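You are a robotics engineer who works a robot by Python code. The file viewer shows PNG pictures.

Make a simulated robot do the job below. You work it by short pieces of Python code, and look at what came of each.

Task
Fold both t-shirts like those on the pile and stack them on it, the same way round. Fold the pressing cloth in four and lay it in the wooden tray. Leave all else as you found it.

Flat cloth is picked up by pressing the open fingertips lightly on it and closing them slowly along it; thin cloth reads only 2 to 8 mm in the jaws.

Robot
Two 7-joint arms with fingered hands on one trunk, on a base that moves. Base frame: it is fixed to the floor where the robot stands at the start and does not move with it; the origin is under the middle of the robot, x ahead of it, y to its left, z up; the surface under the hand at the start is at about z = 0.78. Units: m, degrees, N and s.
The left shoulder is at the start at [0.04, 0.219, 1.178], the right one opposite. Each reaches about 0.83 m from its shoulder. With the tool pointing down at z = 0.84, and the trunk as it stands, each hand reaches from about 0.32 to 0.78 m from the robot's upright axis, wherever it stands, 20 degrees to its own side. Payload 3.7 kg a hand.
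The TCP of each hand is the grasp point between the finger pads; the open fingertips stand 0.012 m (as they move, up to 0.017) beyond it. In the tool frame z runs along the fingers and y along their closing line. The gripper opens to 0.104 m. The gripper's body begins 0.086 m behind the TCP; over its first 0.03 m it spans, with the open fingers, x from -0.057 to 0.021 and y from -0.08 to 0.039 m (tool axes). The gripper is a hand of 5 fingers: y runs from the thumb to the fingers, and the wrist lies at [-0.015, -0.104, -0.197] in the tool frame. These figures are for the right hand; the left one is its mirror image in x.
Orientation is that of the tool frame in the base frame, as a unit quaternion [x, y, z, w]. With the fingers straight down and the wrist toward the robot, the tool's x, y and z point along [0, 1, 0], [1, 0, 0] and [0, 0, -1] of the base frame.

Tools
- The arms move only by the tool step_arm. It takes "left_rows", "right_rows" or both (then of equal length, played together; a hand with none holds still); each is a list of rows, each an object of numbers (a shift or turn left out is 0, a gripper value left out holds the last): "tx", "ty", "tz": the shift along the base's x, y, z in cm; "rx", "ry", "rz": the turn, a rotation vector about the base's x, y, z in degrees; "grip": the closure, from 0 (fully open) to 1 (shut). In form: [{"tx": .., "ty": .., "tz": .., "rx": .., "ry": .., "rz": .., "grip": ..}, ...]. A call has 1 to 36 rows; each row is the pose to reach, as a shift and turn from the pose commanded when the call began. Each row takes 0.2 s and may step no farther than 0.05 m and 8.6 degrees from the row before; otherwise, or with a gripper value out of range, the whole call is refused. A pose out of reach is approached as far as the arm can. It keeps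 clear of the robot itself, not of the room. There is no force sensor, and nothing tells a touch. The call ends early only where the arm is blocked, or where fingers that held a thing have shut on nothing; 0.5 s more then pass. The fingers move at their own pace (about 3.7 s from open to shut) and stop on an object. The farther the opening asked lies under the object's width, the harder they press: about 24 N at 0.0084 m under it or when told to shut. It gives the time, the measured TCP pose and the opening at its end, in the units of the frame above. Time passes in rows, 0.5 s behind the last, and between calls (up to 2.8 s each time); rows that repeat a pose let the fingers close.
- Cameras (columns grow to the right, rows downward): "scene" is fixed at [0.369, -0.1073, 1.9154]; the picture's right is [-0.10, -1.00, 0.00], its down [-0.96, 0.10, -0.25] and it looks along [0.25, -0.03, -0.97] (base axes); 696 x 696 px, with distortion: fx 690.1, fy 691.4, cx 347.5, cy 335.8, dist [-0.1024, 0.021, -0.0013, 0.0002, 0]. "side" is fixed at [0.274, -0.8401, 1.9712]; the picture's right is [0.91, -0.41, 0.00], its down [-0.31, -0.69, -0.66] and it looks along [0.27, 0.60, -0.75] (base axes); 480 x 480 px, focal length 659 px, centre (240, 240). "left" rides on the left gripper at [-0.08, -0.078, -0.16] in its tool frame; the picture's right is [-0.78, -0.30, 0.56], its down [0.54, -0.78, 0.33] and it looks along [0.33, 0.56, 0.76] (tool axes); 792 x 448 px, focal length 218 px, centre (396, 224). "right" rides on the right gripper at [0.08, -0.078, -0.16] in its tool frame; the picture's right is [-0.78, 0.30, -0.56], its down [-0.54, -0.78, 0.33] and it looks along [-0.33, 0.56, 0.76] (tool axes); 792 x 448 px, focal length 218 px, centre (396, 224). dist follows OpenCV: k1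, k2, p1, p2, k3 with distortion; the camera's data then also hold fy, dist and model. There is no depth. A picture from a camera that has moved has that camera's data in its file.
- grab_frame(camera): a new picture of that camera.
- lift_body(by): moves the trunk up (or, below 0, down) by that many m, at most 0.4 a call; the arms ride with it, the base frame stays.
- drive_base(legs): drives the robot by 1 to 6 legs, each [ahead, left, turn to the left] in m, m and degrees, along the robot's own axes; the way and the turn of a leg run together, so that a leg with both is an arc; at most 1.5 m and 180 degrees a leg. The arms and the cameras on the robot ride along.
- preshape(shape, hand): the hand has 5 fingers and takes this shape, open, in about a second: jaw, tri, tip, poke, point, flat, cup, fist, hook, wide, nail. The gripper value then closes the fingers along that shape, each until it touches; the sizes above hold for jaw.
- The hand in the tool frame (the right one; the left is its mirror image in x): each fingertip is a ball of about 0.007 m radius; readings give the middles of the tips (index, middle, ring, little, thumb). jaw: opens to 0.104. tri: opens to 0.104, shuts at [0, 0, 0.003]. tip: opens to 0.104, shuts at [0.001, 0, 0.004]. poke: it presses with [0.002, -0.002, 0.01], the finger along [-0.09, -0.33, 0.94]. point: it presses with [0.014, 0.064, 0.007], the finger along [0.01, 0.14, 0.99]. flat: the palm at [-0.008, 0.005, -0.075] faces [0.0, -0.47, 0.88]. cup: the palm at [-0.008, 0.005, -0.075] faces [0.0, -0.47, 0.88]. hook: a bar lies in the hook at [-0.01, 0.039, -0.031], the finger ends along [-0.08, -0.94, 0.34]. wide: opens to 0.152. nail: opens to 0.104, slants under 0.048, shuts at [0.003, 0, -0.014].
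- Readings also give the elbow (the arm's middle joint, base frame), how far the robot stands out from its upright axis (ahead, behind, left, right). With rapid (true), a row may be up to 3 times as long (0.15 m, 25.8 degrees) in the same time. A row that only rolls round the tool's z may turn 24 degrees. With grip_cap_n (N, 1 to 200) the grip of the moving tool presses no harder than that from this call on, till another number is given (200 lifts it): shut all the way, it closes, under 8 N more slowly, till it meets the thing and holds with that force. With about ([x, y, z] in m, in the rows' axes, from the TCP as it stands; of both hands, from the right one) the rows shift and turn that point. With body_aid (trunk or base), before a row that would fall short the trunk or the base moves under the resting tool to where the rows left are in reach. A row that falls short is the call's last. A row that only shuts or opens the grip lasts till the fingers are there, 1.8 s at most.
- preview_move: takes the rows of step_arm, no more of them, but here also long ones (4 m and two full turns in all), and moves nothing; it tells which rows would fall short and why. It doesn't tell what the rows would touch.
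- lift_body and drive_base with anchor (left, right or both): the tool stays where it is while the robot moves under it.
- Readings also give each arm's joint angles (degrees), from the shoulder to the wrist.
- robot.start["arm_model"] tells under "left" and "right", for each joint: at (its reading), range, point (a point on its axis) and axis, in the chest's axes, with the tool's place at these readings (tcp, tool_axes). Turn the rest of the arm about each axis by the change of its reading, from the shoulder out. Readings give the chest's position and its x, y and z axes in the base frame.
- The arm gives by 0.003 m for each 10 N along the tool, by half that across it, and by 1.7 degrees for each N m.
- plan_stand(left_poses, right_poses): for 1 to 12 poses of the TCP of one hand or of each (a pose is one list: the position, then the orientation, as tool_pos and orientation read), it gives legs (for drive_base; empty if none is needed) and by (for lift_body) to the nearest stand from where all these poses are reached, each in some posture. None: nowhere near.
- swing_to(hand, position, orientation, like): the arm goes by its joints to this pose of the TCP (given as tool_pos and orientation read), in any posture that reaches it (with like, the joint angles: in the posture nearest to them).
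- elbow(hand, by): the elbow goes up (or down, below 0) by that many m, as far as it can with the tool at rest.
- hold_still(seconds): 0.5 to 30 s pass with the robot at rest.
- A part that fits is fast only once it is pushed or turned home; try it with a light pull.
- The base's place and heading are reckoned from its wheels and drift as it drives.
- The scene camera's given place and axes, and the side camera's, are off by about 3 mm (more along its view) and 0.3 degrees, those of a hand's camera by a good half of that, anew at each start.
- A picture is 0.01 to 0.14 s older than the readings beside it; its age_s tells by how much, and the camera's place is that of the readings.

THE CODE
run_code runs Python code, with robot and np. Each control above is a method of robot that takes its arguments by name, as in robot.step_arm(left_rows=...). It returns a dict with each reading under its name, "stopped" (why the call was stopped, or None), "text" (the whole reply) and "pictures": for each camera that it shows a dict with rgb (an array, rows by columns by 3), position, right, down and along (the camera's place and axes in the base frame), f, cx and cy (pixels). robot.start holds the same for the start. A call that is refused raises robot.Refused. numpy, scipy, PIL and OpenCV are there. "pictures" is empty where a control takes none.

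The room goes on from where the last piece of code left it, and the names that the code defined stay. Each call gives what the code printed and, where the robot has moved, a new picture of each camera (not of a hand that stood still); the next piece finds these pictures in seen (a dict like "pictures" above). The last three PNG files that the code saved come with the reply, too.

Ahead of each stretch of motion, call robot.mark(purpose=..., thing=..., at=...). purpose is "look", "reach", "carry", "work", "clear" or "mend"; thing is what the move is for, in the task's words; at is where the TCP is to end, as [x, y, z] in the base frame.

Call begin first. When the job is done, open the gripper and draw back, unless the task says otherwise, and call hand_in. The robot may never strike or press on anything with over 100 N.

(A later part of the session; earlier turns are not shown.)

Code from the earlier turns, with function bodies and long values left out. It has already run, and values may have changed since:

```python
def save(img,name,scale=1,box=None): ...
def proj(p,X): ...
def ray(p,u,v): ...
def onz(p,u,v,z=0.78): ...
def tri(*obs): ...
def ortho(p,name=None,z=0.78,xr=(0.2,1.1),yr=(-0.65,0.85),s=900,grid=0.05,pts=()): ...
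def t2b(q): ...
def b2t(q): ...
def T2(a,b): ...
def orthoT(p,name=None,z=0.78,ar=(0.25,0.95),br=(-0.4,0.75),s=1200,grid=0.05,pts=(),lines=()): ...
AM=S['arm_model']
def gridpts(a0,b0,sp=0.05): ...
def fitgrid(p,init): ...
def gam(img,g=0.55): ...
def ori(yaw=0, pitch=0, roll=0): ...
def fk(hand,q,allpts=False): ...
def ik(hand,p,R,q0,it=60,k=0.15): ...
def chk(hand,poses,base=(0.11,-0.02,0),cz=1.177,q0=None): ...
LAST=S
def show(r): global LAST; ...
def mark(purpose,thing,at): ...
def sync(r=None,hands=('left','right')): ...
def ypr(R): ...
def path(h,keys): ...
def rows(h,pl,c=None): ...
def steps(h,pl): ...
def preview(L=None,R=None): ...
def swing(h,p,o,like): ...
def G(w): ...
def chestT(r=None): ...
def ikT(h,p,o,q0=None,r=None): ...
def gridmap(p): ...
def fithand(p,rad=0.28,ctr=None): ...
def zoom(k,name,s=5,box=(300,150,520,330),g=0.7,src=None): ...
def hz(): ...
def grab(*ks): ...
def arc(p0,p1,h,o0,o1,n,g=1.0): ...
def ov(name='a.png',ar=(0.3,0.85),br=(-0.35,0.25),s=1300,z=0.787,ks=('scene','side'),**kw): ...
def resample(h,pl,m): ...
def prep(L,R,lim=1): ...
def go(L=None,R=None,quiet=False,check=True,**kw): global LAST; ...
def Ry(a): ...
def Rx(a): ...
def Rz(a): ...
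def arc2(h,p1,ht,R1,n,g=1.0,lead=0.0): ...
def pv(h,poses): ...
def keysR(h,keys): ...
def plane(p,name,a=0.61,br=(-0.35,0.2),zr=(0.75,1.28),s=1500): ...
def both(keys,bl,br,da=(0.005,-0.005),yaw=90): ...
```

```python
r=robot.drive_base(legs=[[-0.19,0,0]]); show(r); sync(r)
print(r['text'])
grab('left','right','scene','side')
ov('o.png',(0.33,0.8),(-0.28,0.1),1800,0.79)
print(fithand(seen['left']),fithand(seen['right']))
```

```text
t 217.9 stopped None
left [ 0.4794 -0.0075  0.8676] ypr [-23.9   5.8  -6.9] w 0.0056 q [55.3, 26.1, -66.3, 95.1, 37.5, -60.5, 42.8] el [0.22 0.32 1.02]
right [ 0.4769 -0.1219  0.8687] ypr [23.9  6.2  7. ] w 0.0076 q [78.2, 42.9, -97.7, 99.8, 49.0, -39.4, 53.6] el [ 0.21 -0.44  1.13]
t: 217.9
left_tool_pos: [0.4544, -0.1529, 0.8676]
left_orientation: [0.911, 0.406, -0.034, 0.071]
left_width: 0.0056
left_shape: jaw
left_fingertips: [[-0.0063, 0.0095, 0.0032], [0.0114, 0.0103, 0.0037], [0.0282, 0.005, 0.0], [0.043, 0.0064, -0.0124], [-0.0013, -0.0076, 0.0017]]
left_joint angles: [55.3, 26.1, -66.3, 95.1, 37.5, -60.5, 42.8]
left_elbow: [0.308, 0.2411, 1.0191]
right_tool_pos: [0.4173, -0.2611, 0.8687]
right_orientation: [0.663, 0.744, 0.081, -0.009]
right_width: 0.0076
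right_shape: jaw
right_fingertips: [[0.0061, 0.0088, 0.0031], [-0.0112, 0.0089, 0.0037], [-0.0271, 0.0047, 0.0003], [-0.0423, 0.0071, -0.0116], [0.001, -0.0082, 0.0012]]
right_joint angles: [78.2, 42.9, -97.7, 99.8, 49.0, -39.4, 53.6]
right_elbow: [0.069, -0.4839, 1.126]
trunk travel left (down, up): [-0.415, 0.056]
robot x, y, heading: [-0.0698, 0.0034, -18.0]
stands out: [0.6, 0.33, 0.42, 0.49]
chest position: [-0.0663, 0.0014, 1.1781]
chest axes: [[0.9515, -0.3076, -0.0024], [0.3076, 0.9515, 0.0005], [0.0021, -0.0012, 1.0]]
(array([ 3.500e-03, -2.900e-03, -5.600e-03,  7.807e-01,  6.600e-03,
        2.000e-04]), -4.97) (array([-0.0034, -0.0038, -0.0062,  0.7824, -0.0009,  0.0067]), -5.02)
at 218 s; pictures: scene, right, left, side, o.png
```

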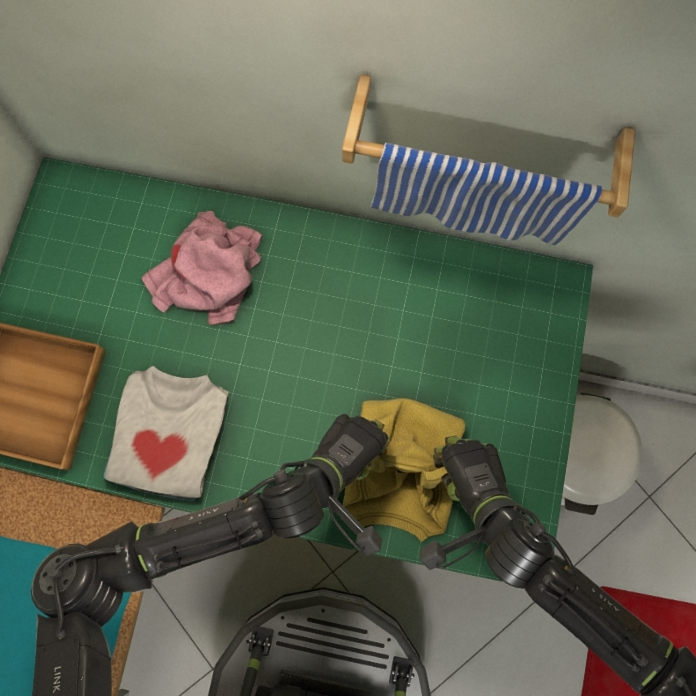

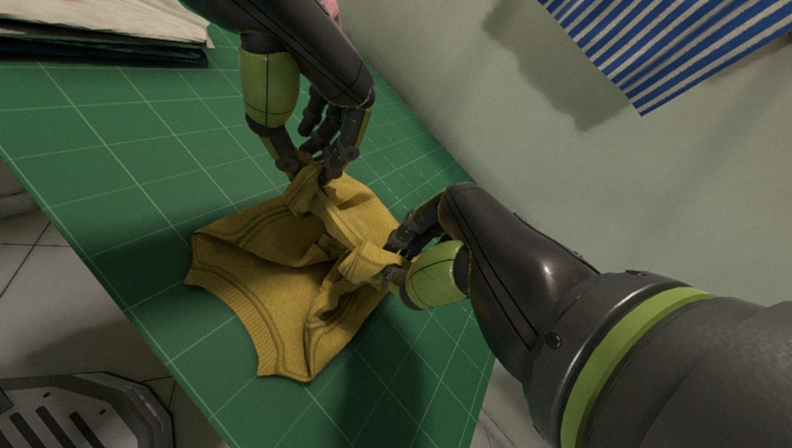

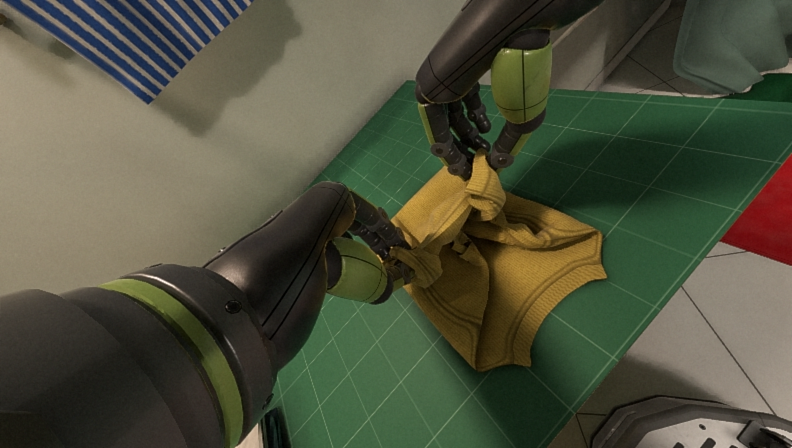

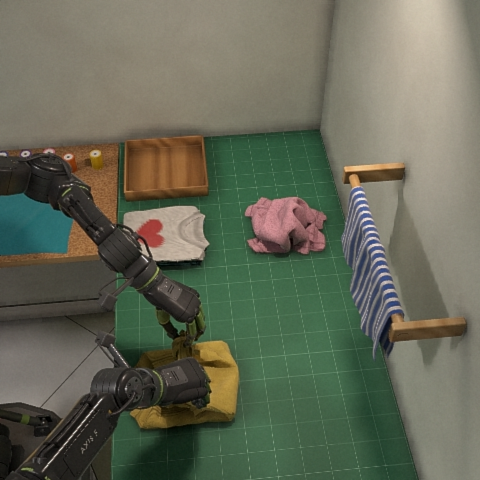

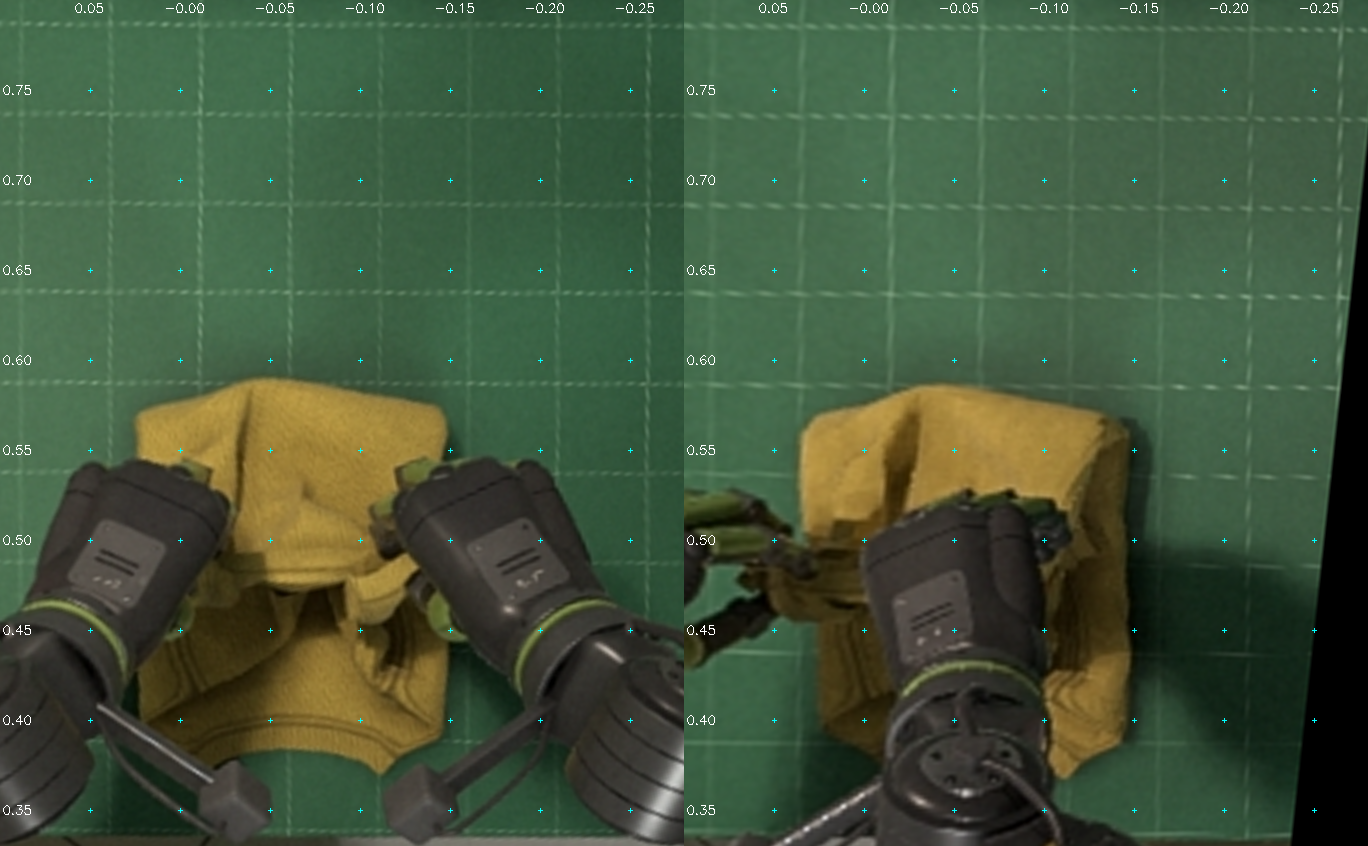

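```python
def sym(keys,bl,br,yaw,roll,da=(0.003,-0.003)):
    """keys (row,a,z,tilt[,grip]); tilt turns about the table's b axis"""
    L=keysR('left',[(k[0],(k[1]+da[0],bl,k[2]),Ry(-k[3])@ori(-yaw,0,-roll),k[4] if len(k)>4 else None) for k in keys])
    R=keysR('right',[(k[0],(k[1]+da[1],br,k[2]),Ry(-k[3])@ori(yaw,0,roll),k[4] if len(k)>4 else None) for k in keys])
    return L,R
print(Ry(-30)@np.array([0,0,-1]))
L,R=sym([(4,0.442,0.845,16),(8,0.420,0.815,26)],-0.007,-0.124,24,9)
r=go(L,R,grip_cap_n=10)
grab('left','right','scene','side'); hz()
ov('o.png',(0.3,0.65),(-0.23,0.1),2200,0.795)
```

```text
[ 0.5        0.        -0.8660254]
t 220.1 stopped None
left [ 0.4232 -0.0072  0.8154] ypr [-26.4  23.5   2.2] w 0.0056 q [35.6, 30.4, -68.9, 108.7, -4.9, -53.1, 57.0] el [0.15 0.34 0.95]
right [ 0.4171 -0.1242  0.8148] ypr [26.3 23.5 -2. ] w 0.0076 q [51.2, 49.0, -88.6, 114.0, -7.5, -43.8, 77.5] el [ 0.15 -0.46  1.04]
left dev mm [ 0.2 -0.2  0.4]
right dev mm [ 0.1 -0.2 -0.2]
at 220 s; pictures: scene, right, left, side, h.png, o.png
```

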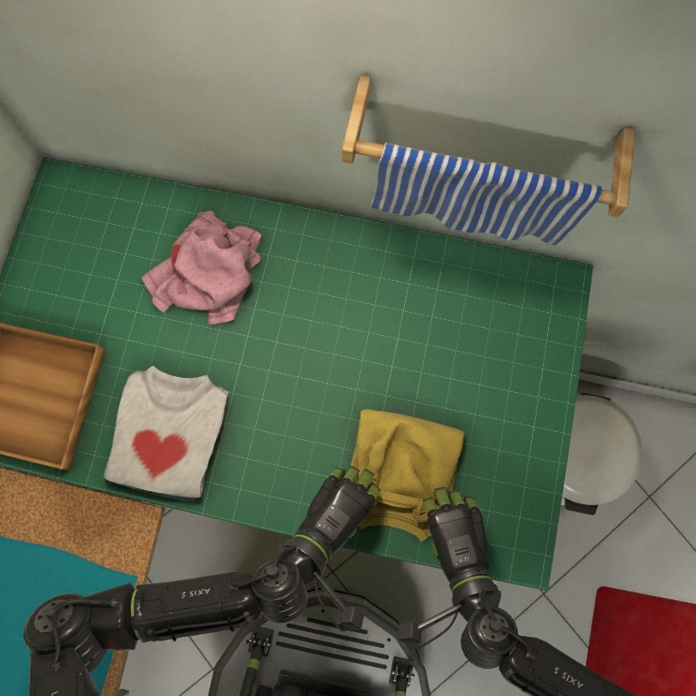

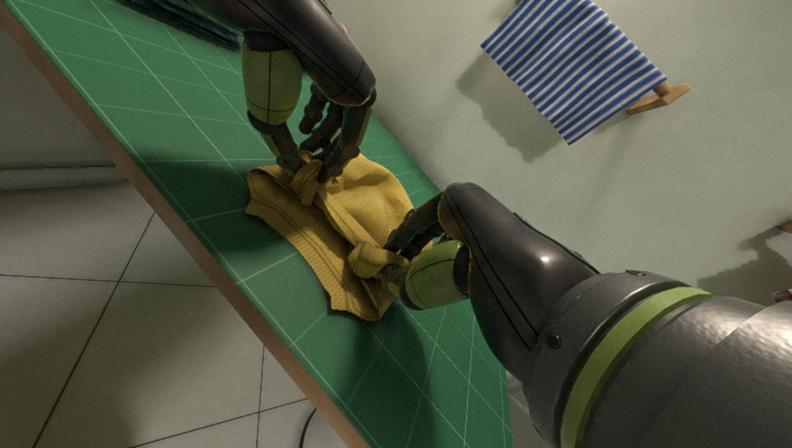

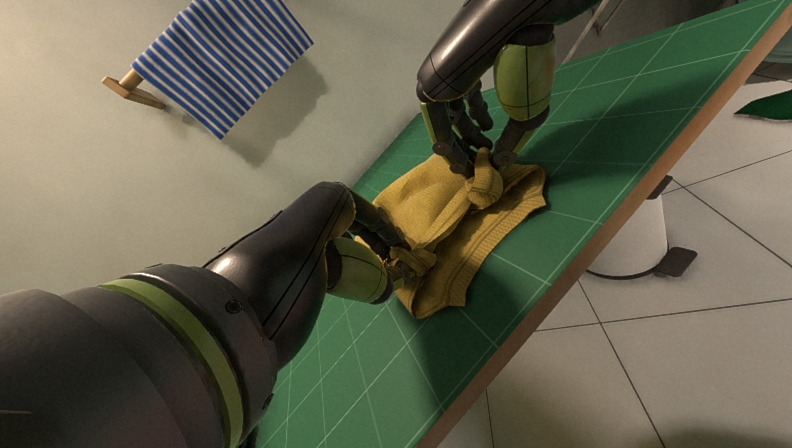

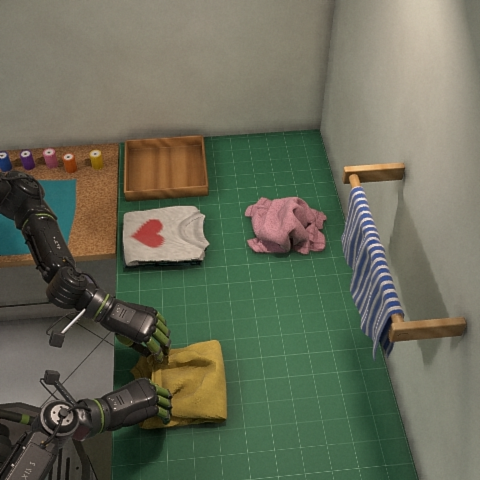

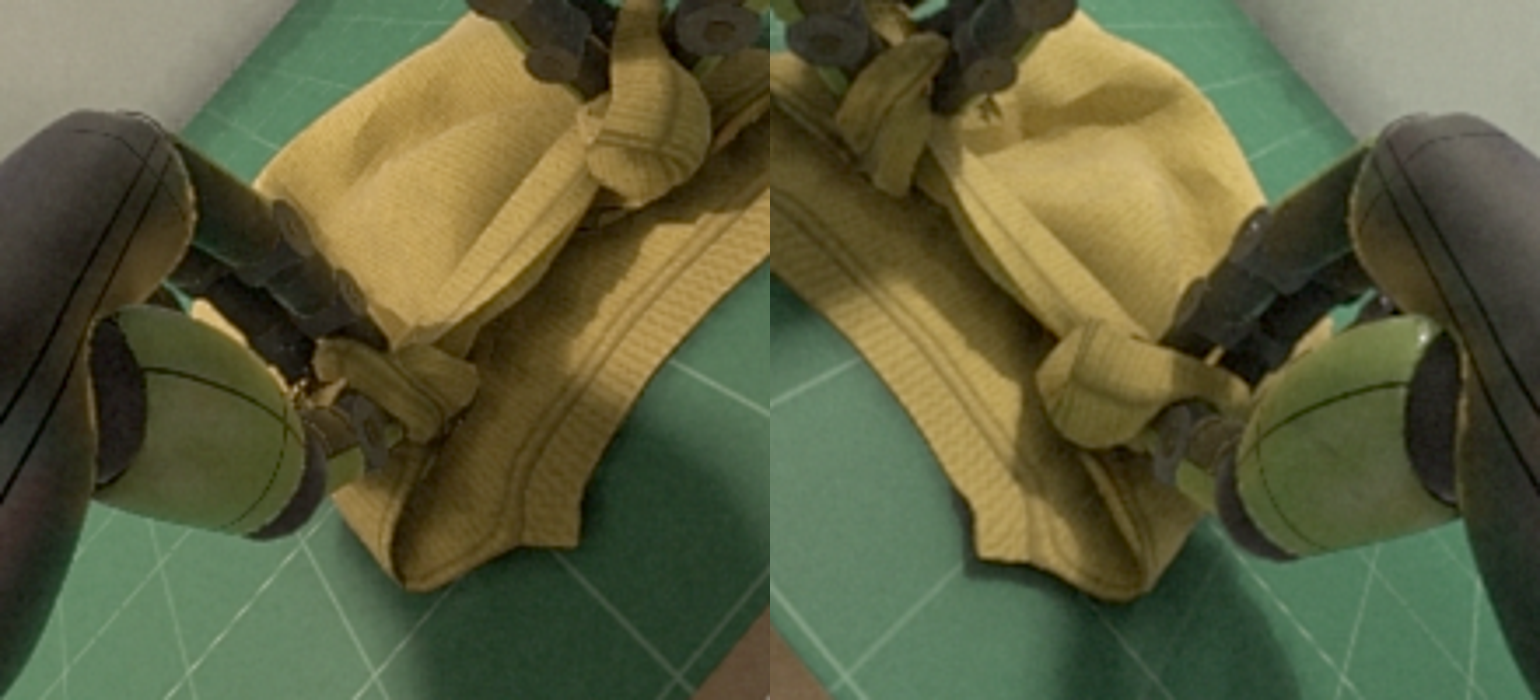

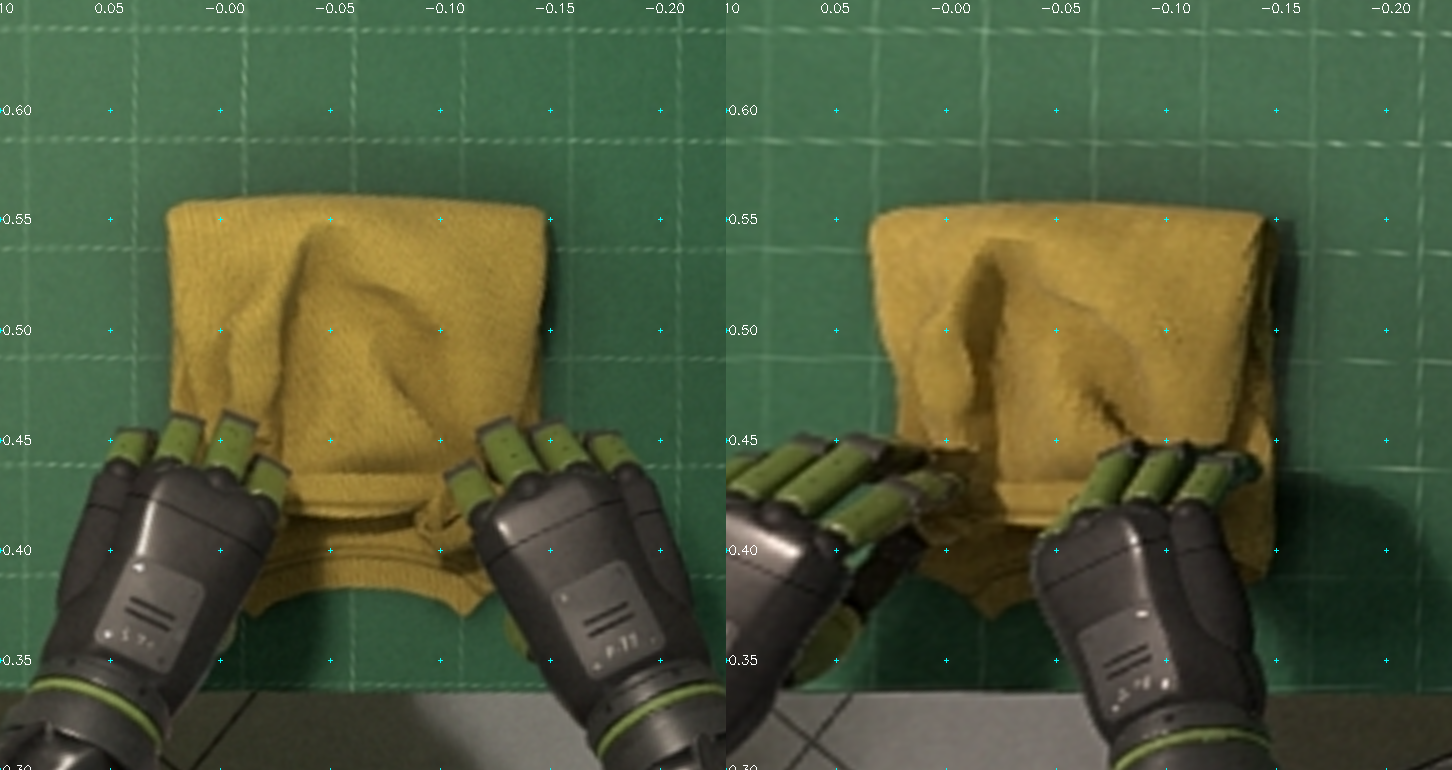

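```python
mark('work','yellow t-shirt, smooth the hem flat',(0.372,0.003,0.813))
def sym2(keys,bc,yaw,roll,da=(0.003,-0.003)):
    """keys (row,a,half_b,z,tilt[,grip[,yaw[,roll]]]); tilt turns about the table's b axis"""
    def f(k,i,d): return k[i] if len(k)>i and k[i] is not None else d
    L=keysR('left',[(k[0],(k[1]+da[0],bc+k[2],k[3]),Ry(-k[4])@ori(-f(k,6,yaw),0,-f(k,7,roll)),f(k,5,None)) for k in keys])
    R=keysR('right',[(k[0],(k[1]+da[1],bc-k[2],k[3]),Ry(-k[4])@ori(f(k,6,yaw),0,f(k,7,roll)),f(k,5,None)) for k in keys])
    return L,R
L,R=sym2([(5,0.413,0.061,0.815,4,G(0.026)),(8,0.398,0.066,0.8145,-10,G(0.028)),(13,0.370,0.074,0.812,-14,G(0.028))],-0.0655,24,7)
r=go(L,R,grip_cap_n=10)
grab('left','right','scene','side'); hz()
ov('o.png',(0.3,0.65),(-0.23,0.1),2200,0.795)
```

```text
t 222.9 stopped None
left [0.3731 0.0087 0.8119] ypr [-24.5 -12.4 -12.7] w 0.0293 q [49.4, 30.1, -67.8, 102.6, 48.1, -70.1, 45.7] el [0.2  0.34 1.  ]
right [ 0.3672 -0.14    0.8124] ypr [ 24.8 -12.5  12.9] w 0.0272 q [75.9, 47.1, -102.3, 107.2, 63.2, -45.8, 49.8] el [ 0.19 -0.46  1.12]
left dev mm [ 0.1  0.2 -0.1]
right dev mm [ 0.2 -0.5  0.4]
at 223 s; pictures: scene, right, left, side, h.png, o.png
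```

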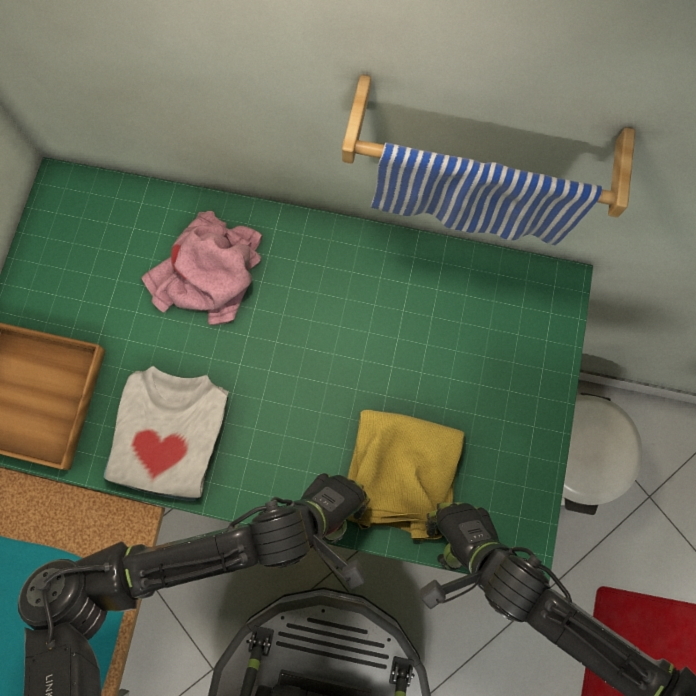

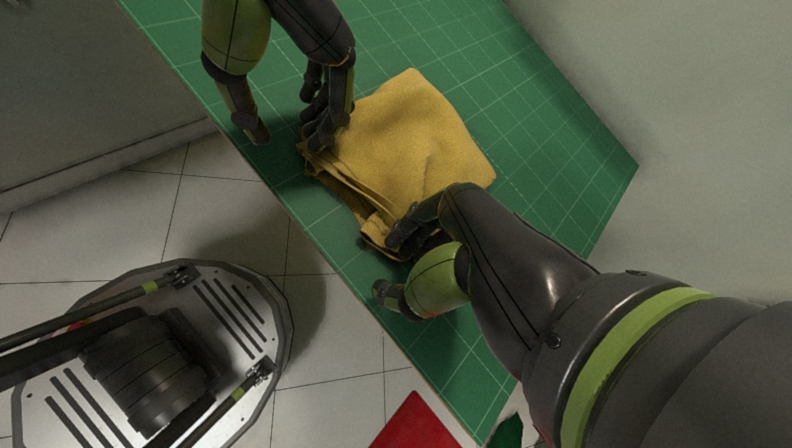

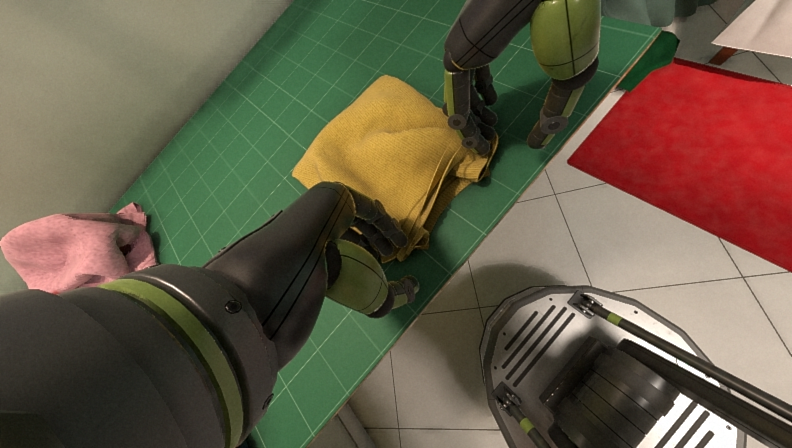

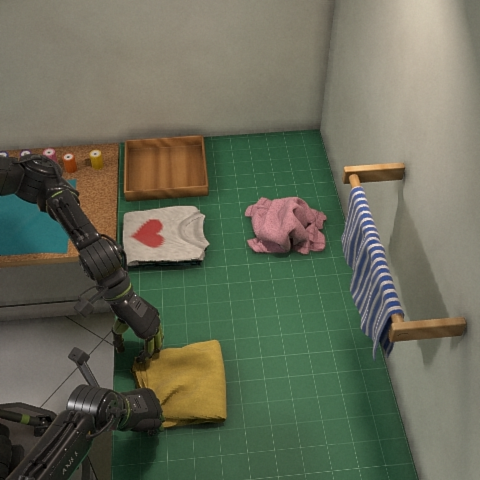

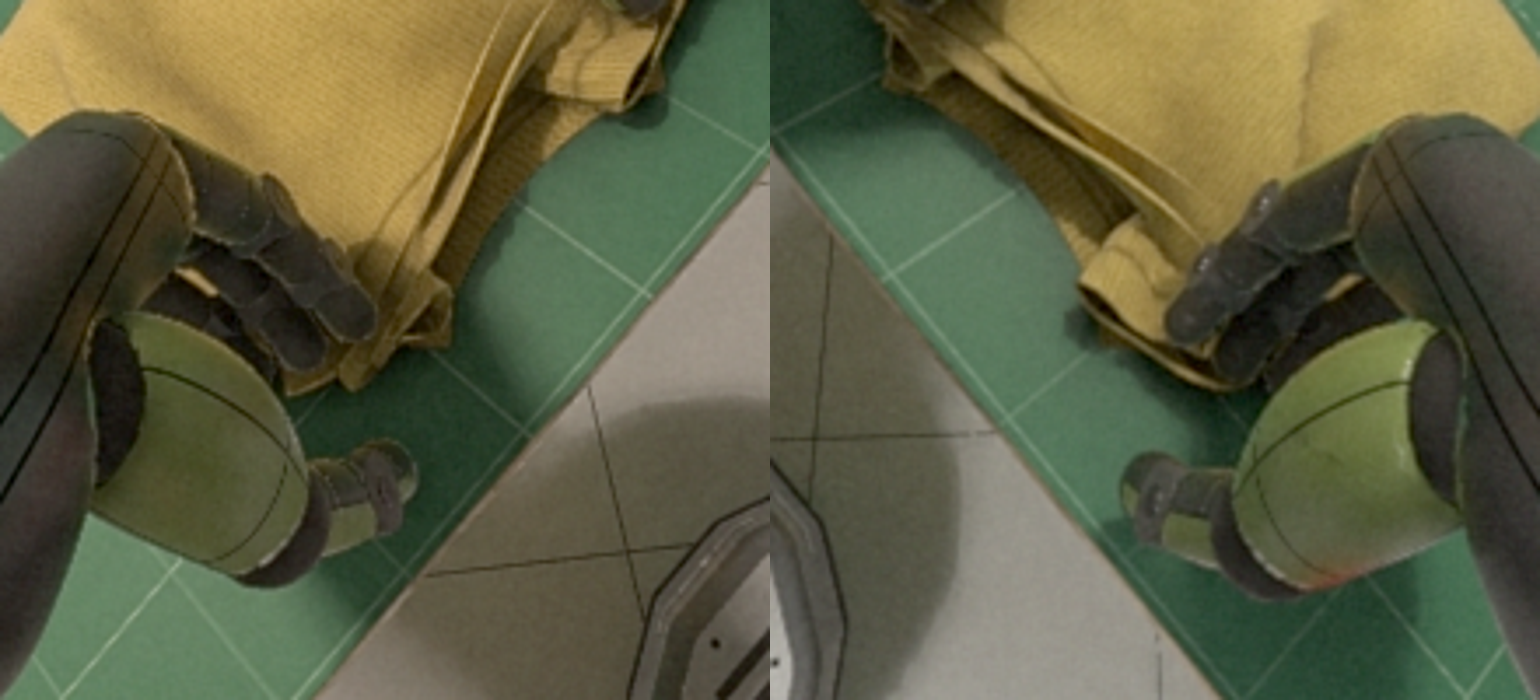

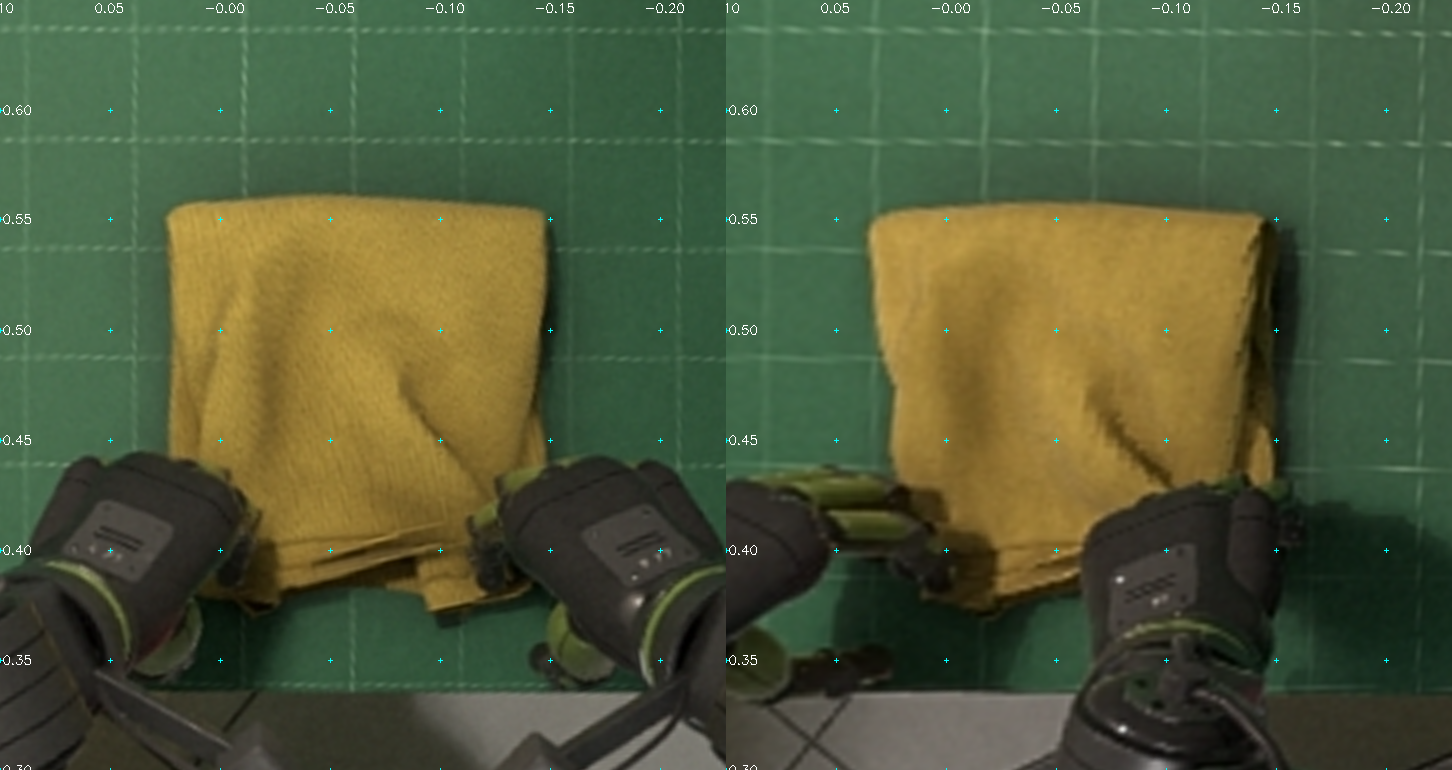

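```python
print(AM['left']['range'],AM['right']['range'])
def chkR(hand,poses,base,cz=1.178,q0=None,pr=True):
    Rb=Rz(base[2]); c=np.array([base[0],base[1],cz]); q=np.array(LAST[hand+'_joint angles'] if q0 is None else q0,float); out=[]
    for p,Rm in poses:
        q,ep,er=ik(hand,Rb.T@(np.array(p)-c),Rb.T@Rm,q)
        el=Rb@fk(hand,q,True)[2][3]+c
        out.append((q.copy(),ep,er))
        if pr: print(hand,np.round(p,3),q.round(0),'err %.3f %.0f'%(ep,er),'elbow',el.round(2))
    return out
for h,s in (('left',1),('right',-1)):
    for tilt in (55,65,75):
        chkR(h,[((0.333,-0.064+s*0.06,0.78),ori(-s*22,tilt,0))],(-0.067,-0.02,0))
```

```text
[[-66.0, 170.0], [-23.0, 147.0], [-147.0, 147.0], [2.0, 144.0], [-164.0, 164.0], [-115.0, 115.0], [-172.0, 172.0]] [[-66.0, 170.0], [-23.0, 147.0], [-147.0, 147.0], [2.0, 144.0], [-164.0, 164.0], [-115.0, 115.0], [-172.0, 172.0]]
left [ 0.333 -0.004  0.78 ] [  4.  29. -65. 101. -91. -44. 112.] err 0.000 0 elbow [0.   0.34 0.89]
left [ 0.333 -0.004  0.78 ] [  12.   29.  -77.   92. -102.  -58.  127.] err 0.000 0 elbow [0.03 0.34 0.9 ]
left [ 0.333 -0.004  0.78 ] [  17.   26.  -85.   81. -108.  -72.  136.] err 0.000 0 elbow [0.06 0.32 0.9 ]
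right [ 0.333 -0.124  0.78 ] [ 12.  46. -75. 105. -90. -51. 126.] err 0.000 0 elbow [ 0.02 -0.45  0.95]
right [ 0.333 -0.124  0.78 ] [  16.   43.  -82.   95. -101.  -64.  137.] err 0.000 0 elbow [ 0.04 -0.44  0.94]
right [ 0.333 -0.124  0.78 ] [  18.   38.  -87.   85. -108.  -76.  144.] err 0.000 0 elbow [ 0.05 -0.42  0.93]
at 223 s; pictures: none, as the robot has not moved
```

```python
zoom('side','z.png',5,(0,230,170,480))
for uv in [(10,322),(60,318),(110,314),(10,306),(110,298),(10,264),(110,258)]:
    print(uv,[b2t(onz(seen['side'],uv[0],uv[1],z)).round(3) for z in (0,0.08,0.76)])
for base in [(0.10,0.03,0),(0.12,0.05,15),(0.12,0.05,25),(0.14,0.08,15),(0.14,0.08,30),(0.14,0.04,35)]:
    print(base)
    for h,s in (('left',1),('right',-1)):
        ps=[((a,0.327+s*0.06,z),Ry(70-t)@ori(-s*22,70,0)) for a,z,t in [(0.37,0.98,15),(0.42,0.94,-10),(0.47,0.89,-35),(0.505,0.84,-55),(0.56,0.85,-55)]]
        o=chkR(h,ps,base,pr=False)
        print('  ',h,[('%.3f/%.0f'%(e,r_)) for q,e,r_ in o],o[0][0].round(0),o[3][0].round(0))
```

```text
(10, 322) [array([-0.158,  0.695,  0.   ]), array([-0.13 ,  0.637,  0.08 ]), array([0.102, 0.15 , 0.76 ])]
(60, 318) [array([0.019, 0.693, 0.   ]), array([0.039, 0.636, 0.08 ]), array([0.211, 0.149, 0.76 ])]
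(110, 314) [array([ 0.197,  0.691, -0.   ]), array([0.21 , 0.634, 0.08 ]), array([0.32 , 0.148, 0.76 ])]
(10, 306) [array([-0.166,  0.766,  0.   ]), array([-0.139,  0.706,  0.08 ]), array([0.097, 0.194, 0.76 ])]
(110, 298) [array([0.196, 0.763, 0.   ]), array([0.209, 0.703, 0.08 ]), array([0.319, 0.192, 0.76 ])]
(10, 264) [array([-0.19 ,  0.967,  0.   ]), array([-0.161,  0.898,  0.08 ]), array([0.082, 0.318, 0.76 ])]
(110, 258) [array([0.192, 0.955, 0.   ]), array([0.205, 0.887, 0.08 ]), array([0.317, 0.311, 0.76 ])]
(0.1, 0.03, 0)
   left ['0.000/0', '0.000/0', '0.000/0', '0.074/9', '0.129/16'] [ 40. 131. -81. 138.  33.  15.  68.] [-64. 145.   4.  67.  -3.  62. 163.]
   right ['0.000/0', '0.000/0', '0.000/0', '0.023/2', '0.128/12'] [  72.  -21.  -94.  112.   19. -109.  115.] [ 68. -21. -79.  29.  89. -75.  56.]
(0.12, 0.05, 15)
   left ['0.000/0', '0.000/0', '0.000/0', '0.000/0', '0.000/0'] [ 48. 108. -69. 139. 104. -13.  -3.] [ 70.  34. -82.  55. 101. -92.  14.]
   right ['0.000/0', '0.000/0', '0.000/0', '0.000/0', '0.000/0'] [  94.  -15. -102.  123.   41. -112.  146.] [ 64.   9. -78.  70.  85. -72.  80.]
(0.12, 0.05, 25)
   left ['0.000/0', '0.000/0', '0.000/0', '0.000/0', '0.026/2'] [ 38.  88. -50. 133.  91. -27.   9.] [ 72.  13. -82.  32.  96. -96.   4.]
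   right ['0.000/0', '0.000/0', '0.000/0', '0.000/0', '0.000/0'] [ 100.  -11. -106.  127.   50. -112.  158.] [ 61.  23. -76.  82.  84. -70.  87.]
(0.14, 0.08, 15)
   left ['0.035/4', '0.000/0', '0.011/4', '0.115/17', '0.166/23'] [ 28. 114. -57. 142.  56.  -2.  47.] [-64. 145.  21.  73. -15.  58. 170.]
   right ['0.000/0', '0.000/0', '0.000/0', '0.000/0', '0.000/0'] [  99.  -17. -104.  130.   47. -113.  156.] [ 62.  16. -79.  81.  84. -71.  84.]
(0.14, 0.08, 30)
   left ['0.000/0', '0.000/0', '0.000/0', '0.000/0', '0.020/2'] [ 40.  80. -50. 137.  80. -33.  19.] [ 72.   9. -84.  40.  98. -94.   9.]
   right ['0.008/4', '0.000/0', '0.000/0', '0.000/0', '0.000/0'] [ 105.  -13. -108.  135.   59. -113.  170.] [ 57.  36. -75.  97.  81. -68.  94.]
(0.14, 0.04, 35)
   left ['0.000/0', '0.000/0', '0.000/0', '0.009/1', '0.045/4'] [ 43.  73. -48. 127.  93. -40.   3.] [ 73.  -2. -77.  18.  88. -98.  -5.]
   right ['0.002/1', '0.000/0', '0.000/0', '0.000/0', '0.000/0'] [ 105.  -12. -108.  129.   60. -113.  170.] [ 57.  35. -73.  95.  80. -67.  97.]
at 223 s; pictures: z.png
```

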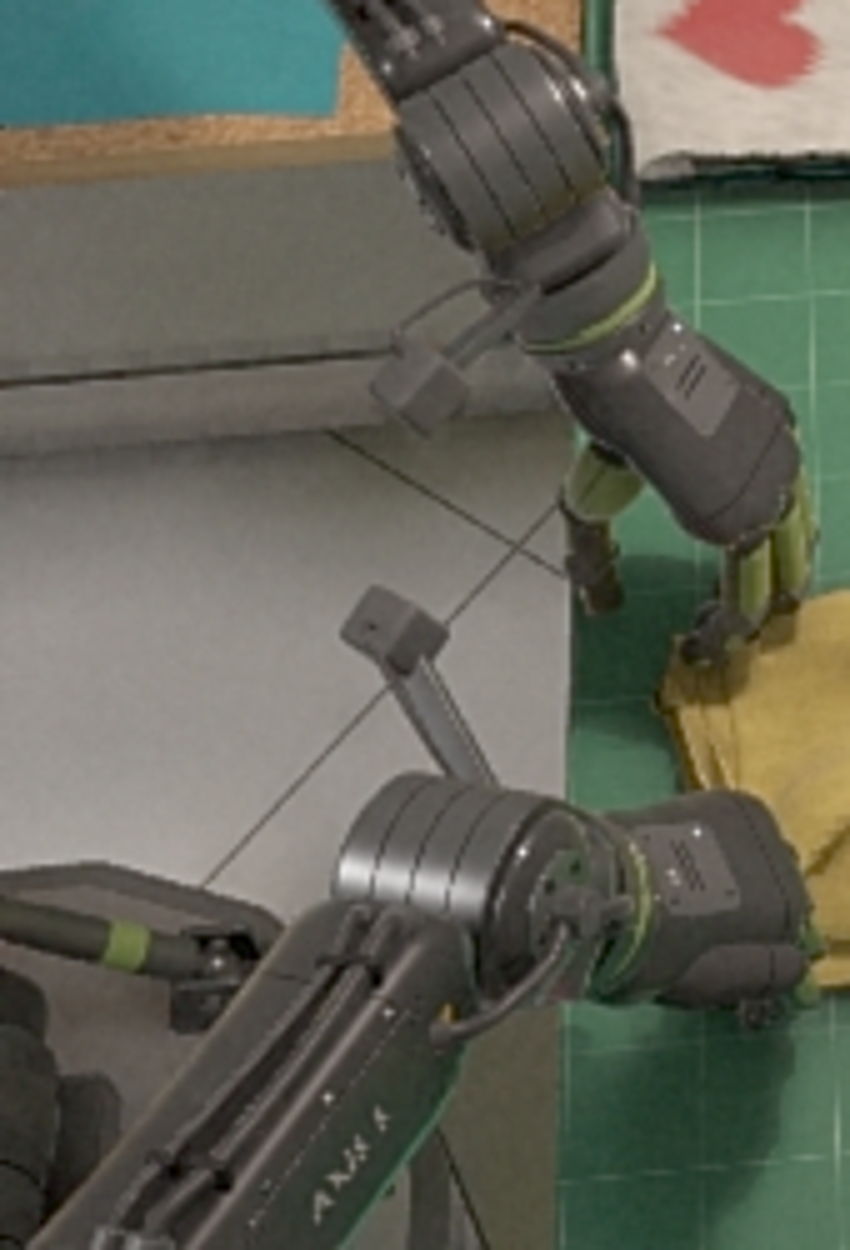

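```python
def laypath(s,psi=22,t0=70,hb=0.06,bc=0.327,keys=[(0.365,1.0,-8),(0.375,0.975,-12),(0.42,0.945,-26),(0.47,0.895,-43),(0.505,0.84,-58),(0.56,0.85,-58)]):
    return [((a,bc+s*hb,z),Ry(t0-t)@ori(-s*psi,t0,0)) for a,z,t in keys]
q0s={'left':[55,40,-66,100,45,-60,40],'right':[78,43,-98,100,49,-40,54]}
for base in [(0.08,0.06,20),(0.10,0.05,20),(0.10,0.08,20),(0.11,0.03,20),(0.10,0.08,12),(0.08,0.10,10),(0.08,0.10,20)]:
    print(base)
    for h,s in (('left',1),('right',-1)):
        o=chkR(h,laypath(s),base,pr=False,q0=q0s[h])
        print('  ',h,[('%.3f'%(e)) for q,e,r_ in o],o[0][0].round(0),o[2][0].round(0),o[4][0].round(0),o[5][0].round(0))
```

```text
(0.08, 0.06, 20)
   left ['0.000', '0.000', '0.000', '0.000', '0.009', '0.046'] [ 59.  74. -53. 123.  94. -65.  27.] [ 70.  55. -69. 100.  95. -77.  26.] [ 73.   8. -75.  18.  90. -99.  -0.] [ 75.   7. -74.  18.  89. -99.   2.]
   right ['0.000', '0.000', '0.000', '0.000', '0.000', '0.000'] [ 96.   7. -92. 125.  58. -92. 139.] [ 80.  19. -86. 112.  63. -79. 118.] [ 64.  14. -75.  65.  90. -74.  73.] [ 67.   8. -71.  46.  92. -79.  61.]
(0.1, 0.05, 20)
   left ['0.000', '0.000', '0.000', '0.000', '0.000', '0.033'] [ 56.  79. -51. 125.  97. -63.  24.] [ 68.  58. -67. 103.  95. -78.  25.] [ 72.  12. -80.  23.  95. -99.   0.] [  77.    2.  -78.    4.   91. -100.   -7.]
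   right ['0.000', '0.000', '0.000', '0.000', '0.000', '0.000'] [ 97.   3. -93. 124.  59. -93. 142.] [ 80.  16. -87. 113.  62. -80. 122.] [ 63.  14. -76.  68.  89. -73.  77.] [ 66.   9. -72.  51.  91. -77.  66.]
(0.1, 0.08, 20)
   left ['0.000', '0.000', '0.000', '0.000', '0.000', '0.026'] [ 58.  76. -52. 130.  93. -64.  31.] [ 69.  57. -69. 107.  93. -76.  31.] [ 72.  14. -82.  33.  99. -97.   8.] [ 76.  -1. -79.   4.  94. -99.  -5.]
   right ['0.000', '0.000', '0.000', '0.000', '0.000', '0.000'] [ 97.   7. -93. 130.  60. -94. 144.] [ 80.  21. -86. 118.  62. -81. 122.] [ 62.  20. -76.  74.  90. -73.  78.] [ 65.  15. -73.  59.  92. -77.  67.]
(0.11, 0.03, 20)
   left ['0.000', '0.000', '0.000', '0.000', '0.000', '0.031'] [ 54.  83. -50. 124. 101. -62.  18.] [ 66.  61. -65. 102.  96. -78.  22.] [ 72.  15. -81.  25.  96. -99.  -1.] [  77.    4.  -79.    4.   92. -100.   -9.]
   right ['0.000', '0.000', '0.000', '0.000', '0.000', '0.000'] [ 97.  -1. -93. 120.  60. -93. 143.] [ 80.  12. -87. 110.  61. -81. 123.] [ 63.  11. -76.  66.  88. -72.  79.] [ 67.   6. -73.  49.  91. -77.  67.]
(0.1, 0.08, 12)
   left ['0.000', '0.000', '0.000', '0.000', '0.000', '0.002'] [ 51.  93. -50. 135.  97. -54.  30.] [ 59.  68. -59. 114.  93. -76.  33.] [ 70.  32. -83.  52. 102. -93.  17.] [  74.    9.  -72.    8.   88. -100.   -4.]
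   right ['0.000', '0.000', '0.000', '0.000', '0.000', '0.000'] [ 96.   1. -92. 125.  58. -91. 138.] [ 81.  13. -87. 112.  63. -78. 117.] [ 64.   8. -78.  64.  90. -75.  72.] [ 68.   1. -74.  44.  92. -79.  59.]
(0.08, 0.1, 10)
   left ['0.000', '0.000', '0.000', '0.000', '0.000', '0.009'] [ 51.  90. -49. 136.  93. -56.  37.] [ 60.  67. -60. 113.  92. -75.  37.] [ 70.  30. -82.  49. 102. -93.  17.] [ 73.  14. -72.  18.  91. -99.   4.]
   right ['0.000', '0.000', '0.000', '0.000', '0.000', '0.000'] [ 95.   6. -91. 127.  57. -89. 133.] [ 81.  15. -87. 111.  65. -76. 111.] [ 65.   6. -77.  58.  92. -77.  66.] [ 69.  -3. -72.  34.  92. -82.  52.]
(0.08, 0.1, 20)
   left ['0.000', '0.000', '0.000', '0.000', '0.000', '0.038'] [ 61.  70. -55. 129.  88. -66.  36.] [ 71.  52. -72. 104.  92. -76.  34.] [ 72.   5. -77.  18.  93. -99.   3.] [ 75.   4. -76.  18.  91. -98.   5.]
   right ['0.000', '0.000', '0.000', '0.000', '0.000', '0.000'] [ 96.  13. -93. 133.  58. -93. 141.] [ 80.  26. -86. 119.  63. -79. 118.] [ 63.  22. -75.  72.  91. -74.  74.] [ 66.  17. -72.  56.  93. -79.  63.]
at 223 s; pictures: none, as the robot has not moved
```

```python
mark('reach','yellow t-shirt, top of the folded packet',(0.412,-0.008,0.807))
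L,R=sym2([(2,0.376,0.070,0.828,-14),(5,0.408,0.059,0.828,-14),(8,0.412,0.058,0.807,-14)],-0.0655,24,5)
r=go(L,R,grip_cap_n=10)
grab('left','right','scene','side'); hz()
```

```text
t 225.1 stopped None
left [ 0.4156 -0.0077  0.8088] ypr [-24.5 -12.4 -10.7] w 0.0293 q [52.8, 23.4, -67.9, 91.1, 48.8, -69.7, 40.7] el [0.22 0.31 1.  ]
right [ 0.4096 -0.1232  0.8087] ypr [ 24.6 -12.5  10.8] w 0.0288 q [76.0, 39.7, -100.6, 97.2, 66.5, -47.2, 45.4] el [ 0.22 -0.43  1.11]
left dev mm [ 0.6 -0.2  1.8]
right dev mm [0.6 0.3 1.7]
at 225 s; pictures: scene, right, left, side, h.png
```

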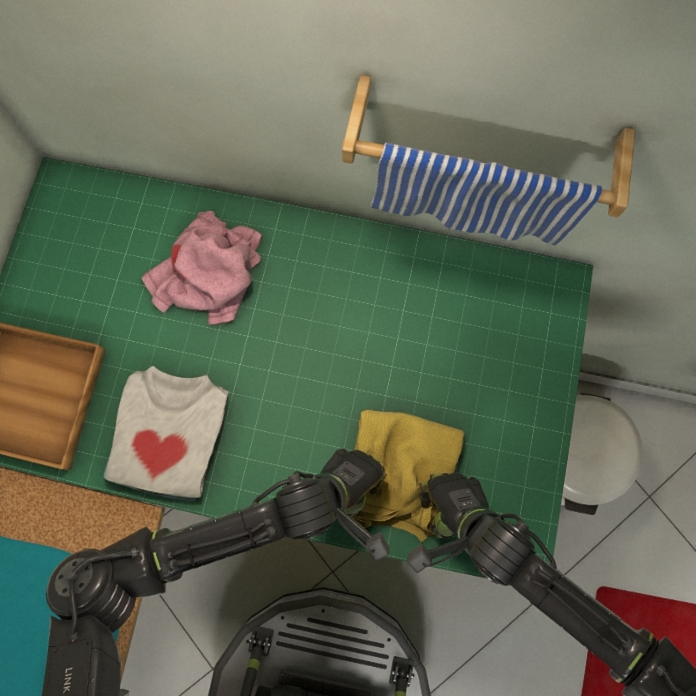

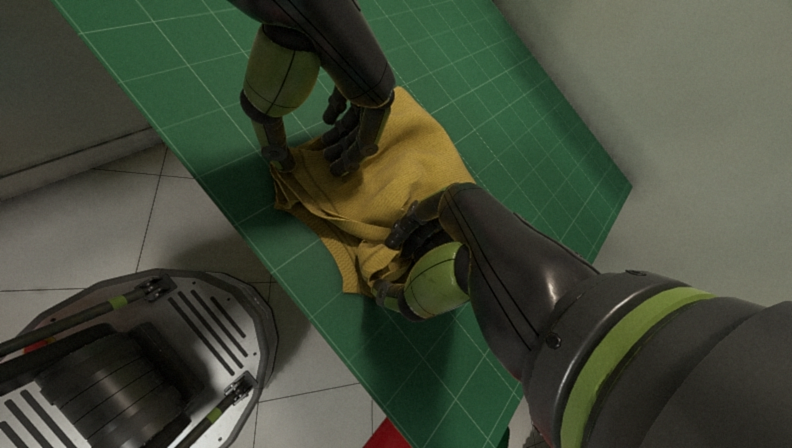

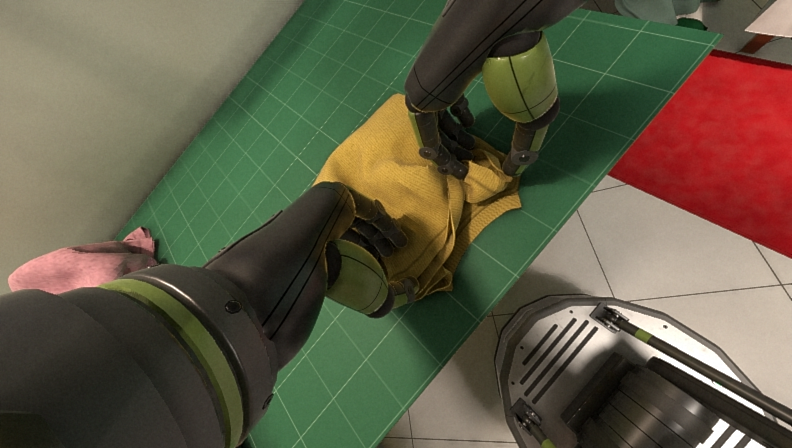

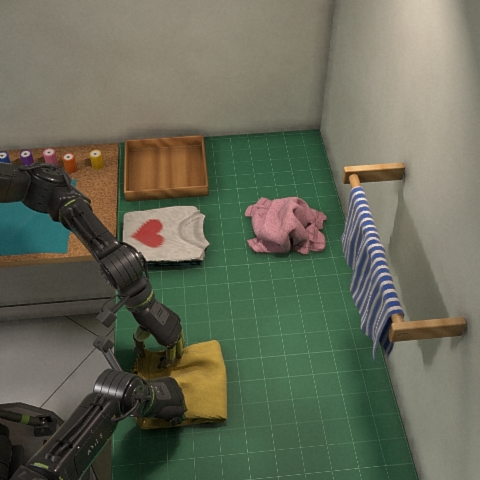

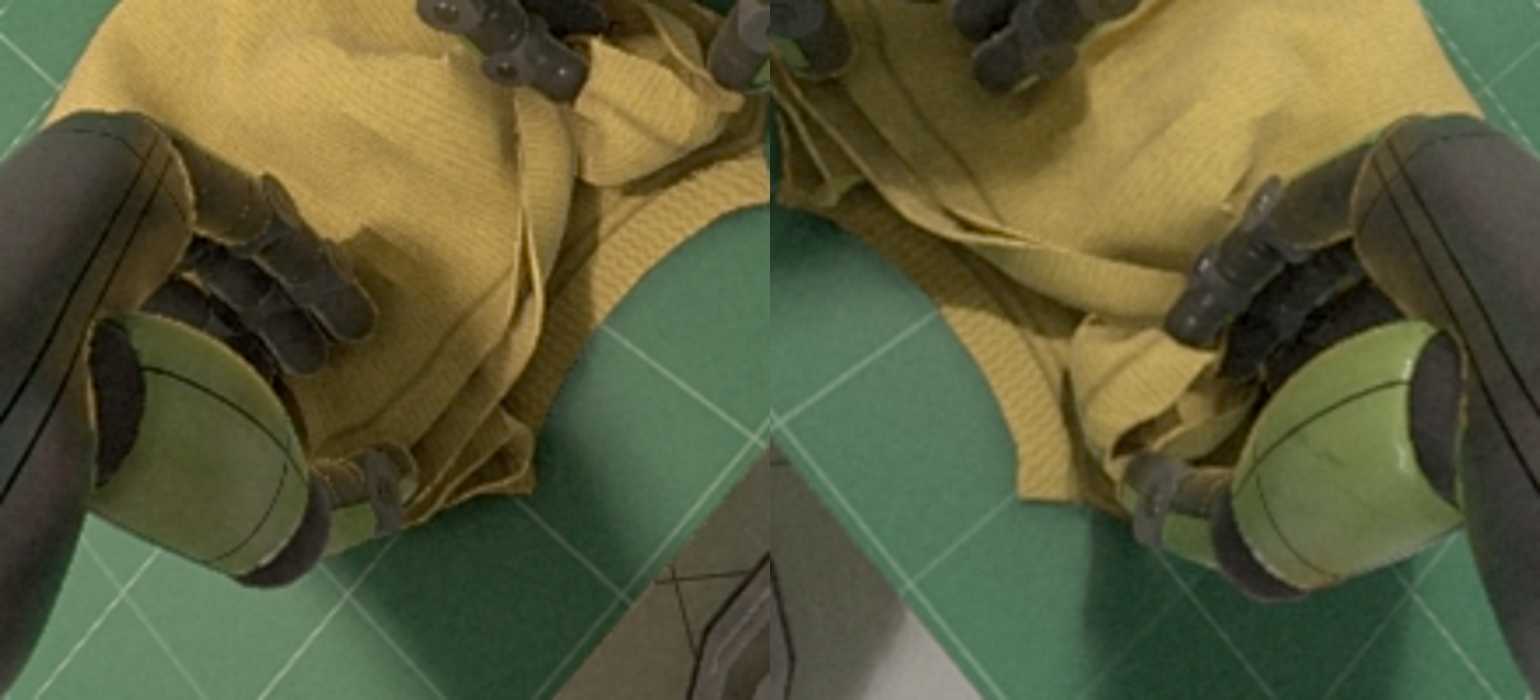

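```python
mark('mend','yellow t-shirt, smooth right hem corner',(0.36,-0.132,0.809))
Rr=Ry(14)@ori(24,0,5)
r=go(R=keysR('right',[(1,(0.408,-0.1235,0.8105),Rr),(5,(0.385,-0.127,0.8105),Rr),(9,(0.358,-0.132,0.809),Rr),(11,(0.350,-0.133,0.825),Rr)]),grip_cap_n=10)
grab('left','right','scene','side'); hz()
ov('o.png',(0.3,0.65),(-0.23,0.1),2200,0.795)
```

```text
t 227.8 stopped None
left [ 0.4153 -0.0074  0.8095] ypr [-24.5 -12.5 -10.5] w 0.0291 q [52.9, 23.4, -67.8, 91.3, 48.7, -69.9, 40.8] el [0.22 0.31 1.  ]
right [ 0.3502 -0.1328  0.825 ] ypr [ 24.7 -12.7  10.8] w 0.0274 q [76.6, 47.2, -101.5, 112.5, 59.4, -50.8, 54.8] el [ 0.2  -0.46  1.12]
right dev mm [ 0.2  0.2 -0. ]
at 228 s; pictures: scene, right, side, h.png, o.png
```

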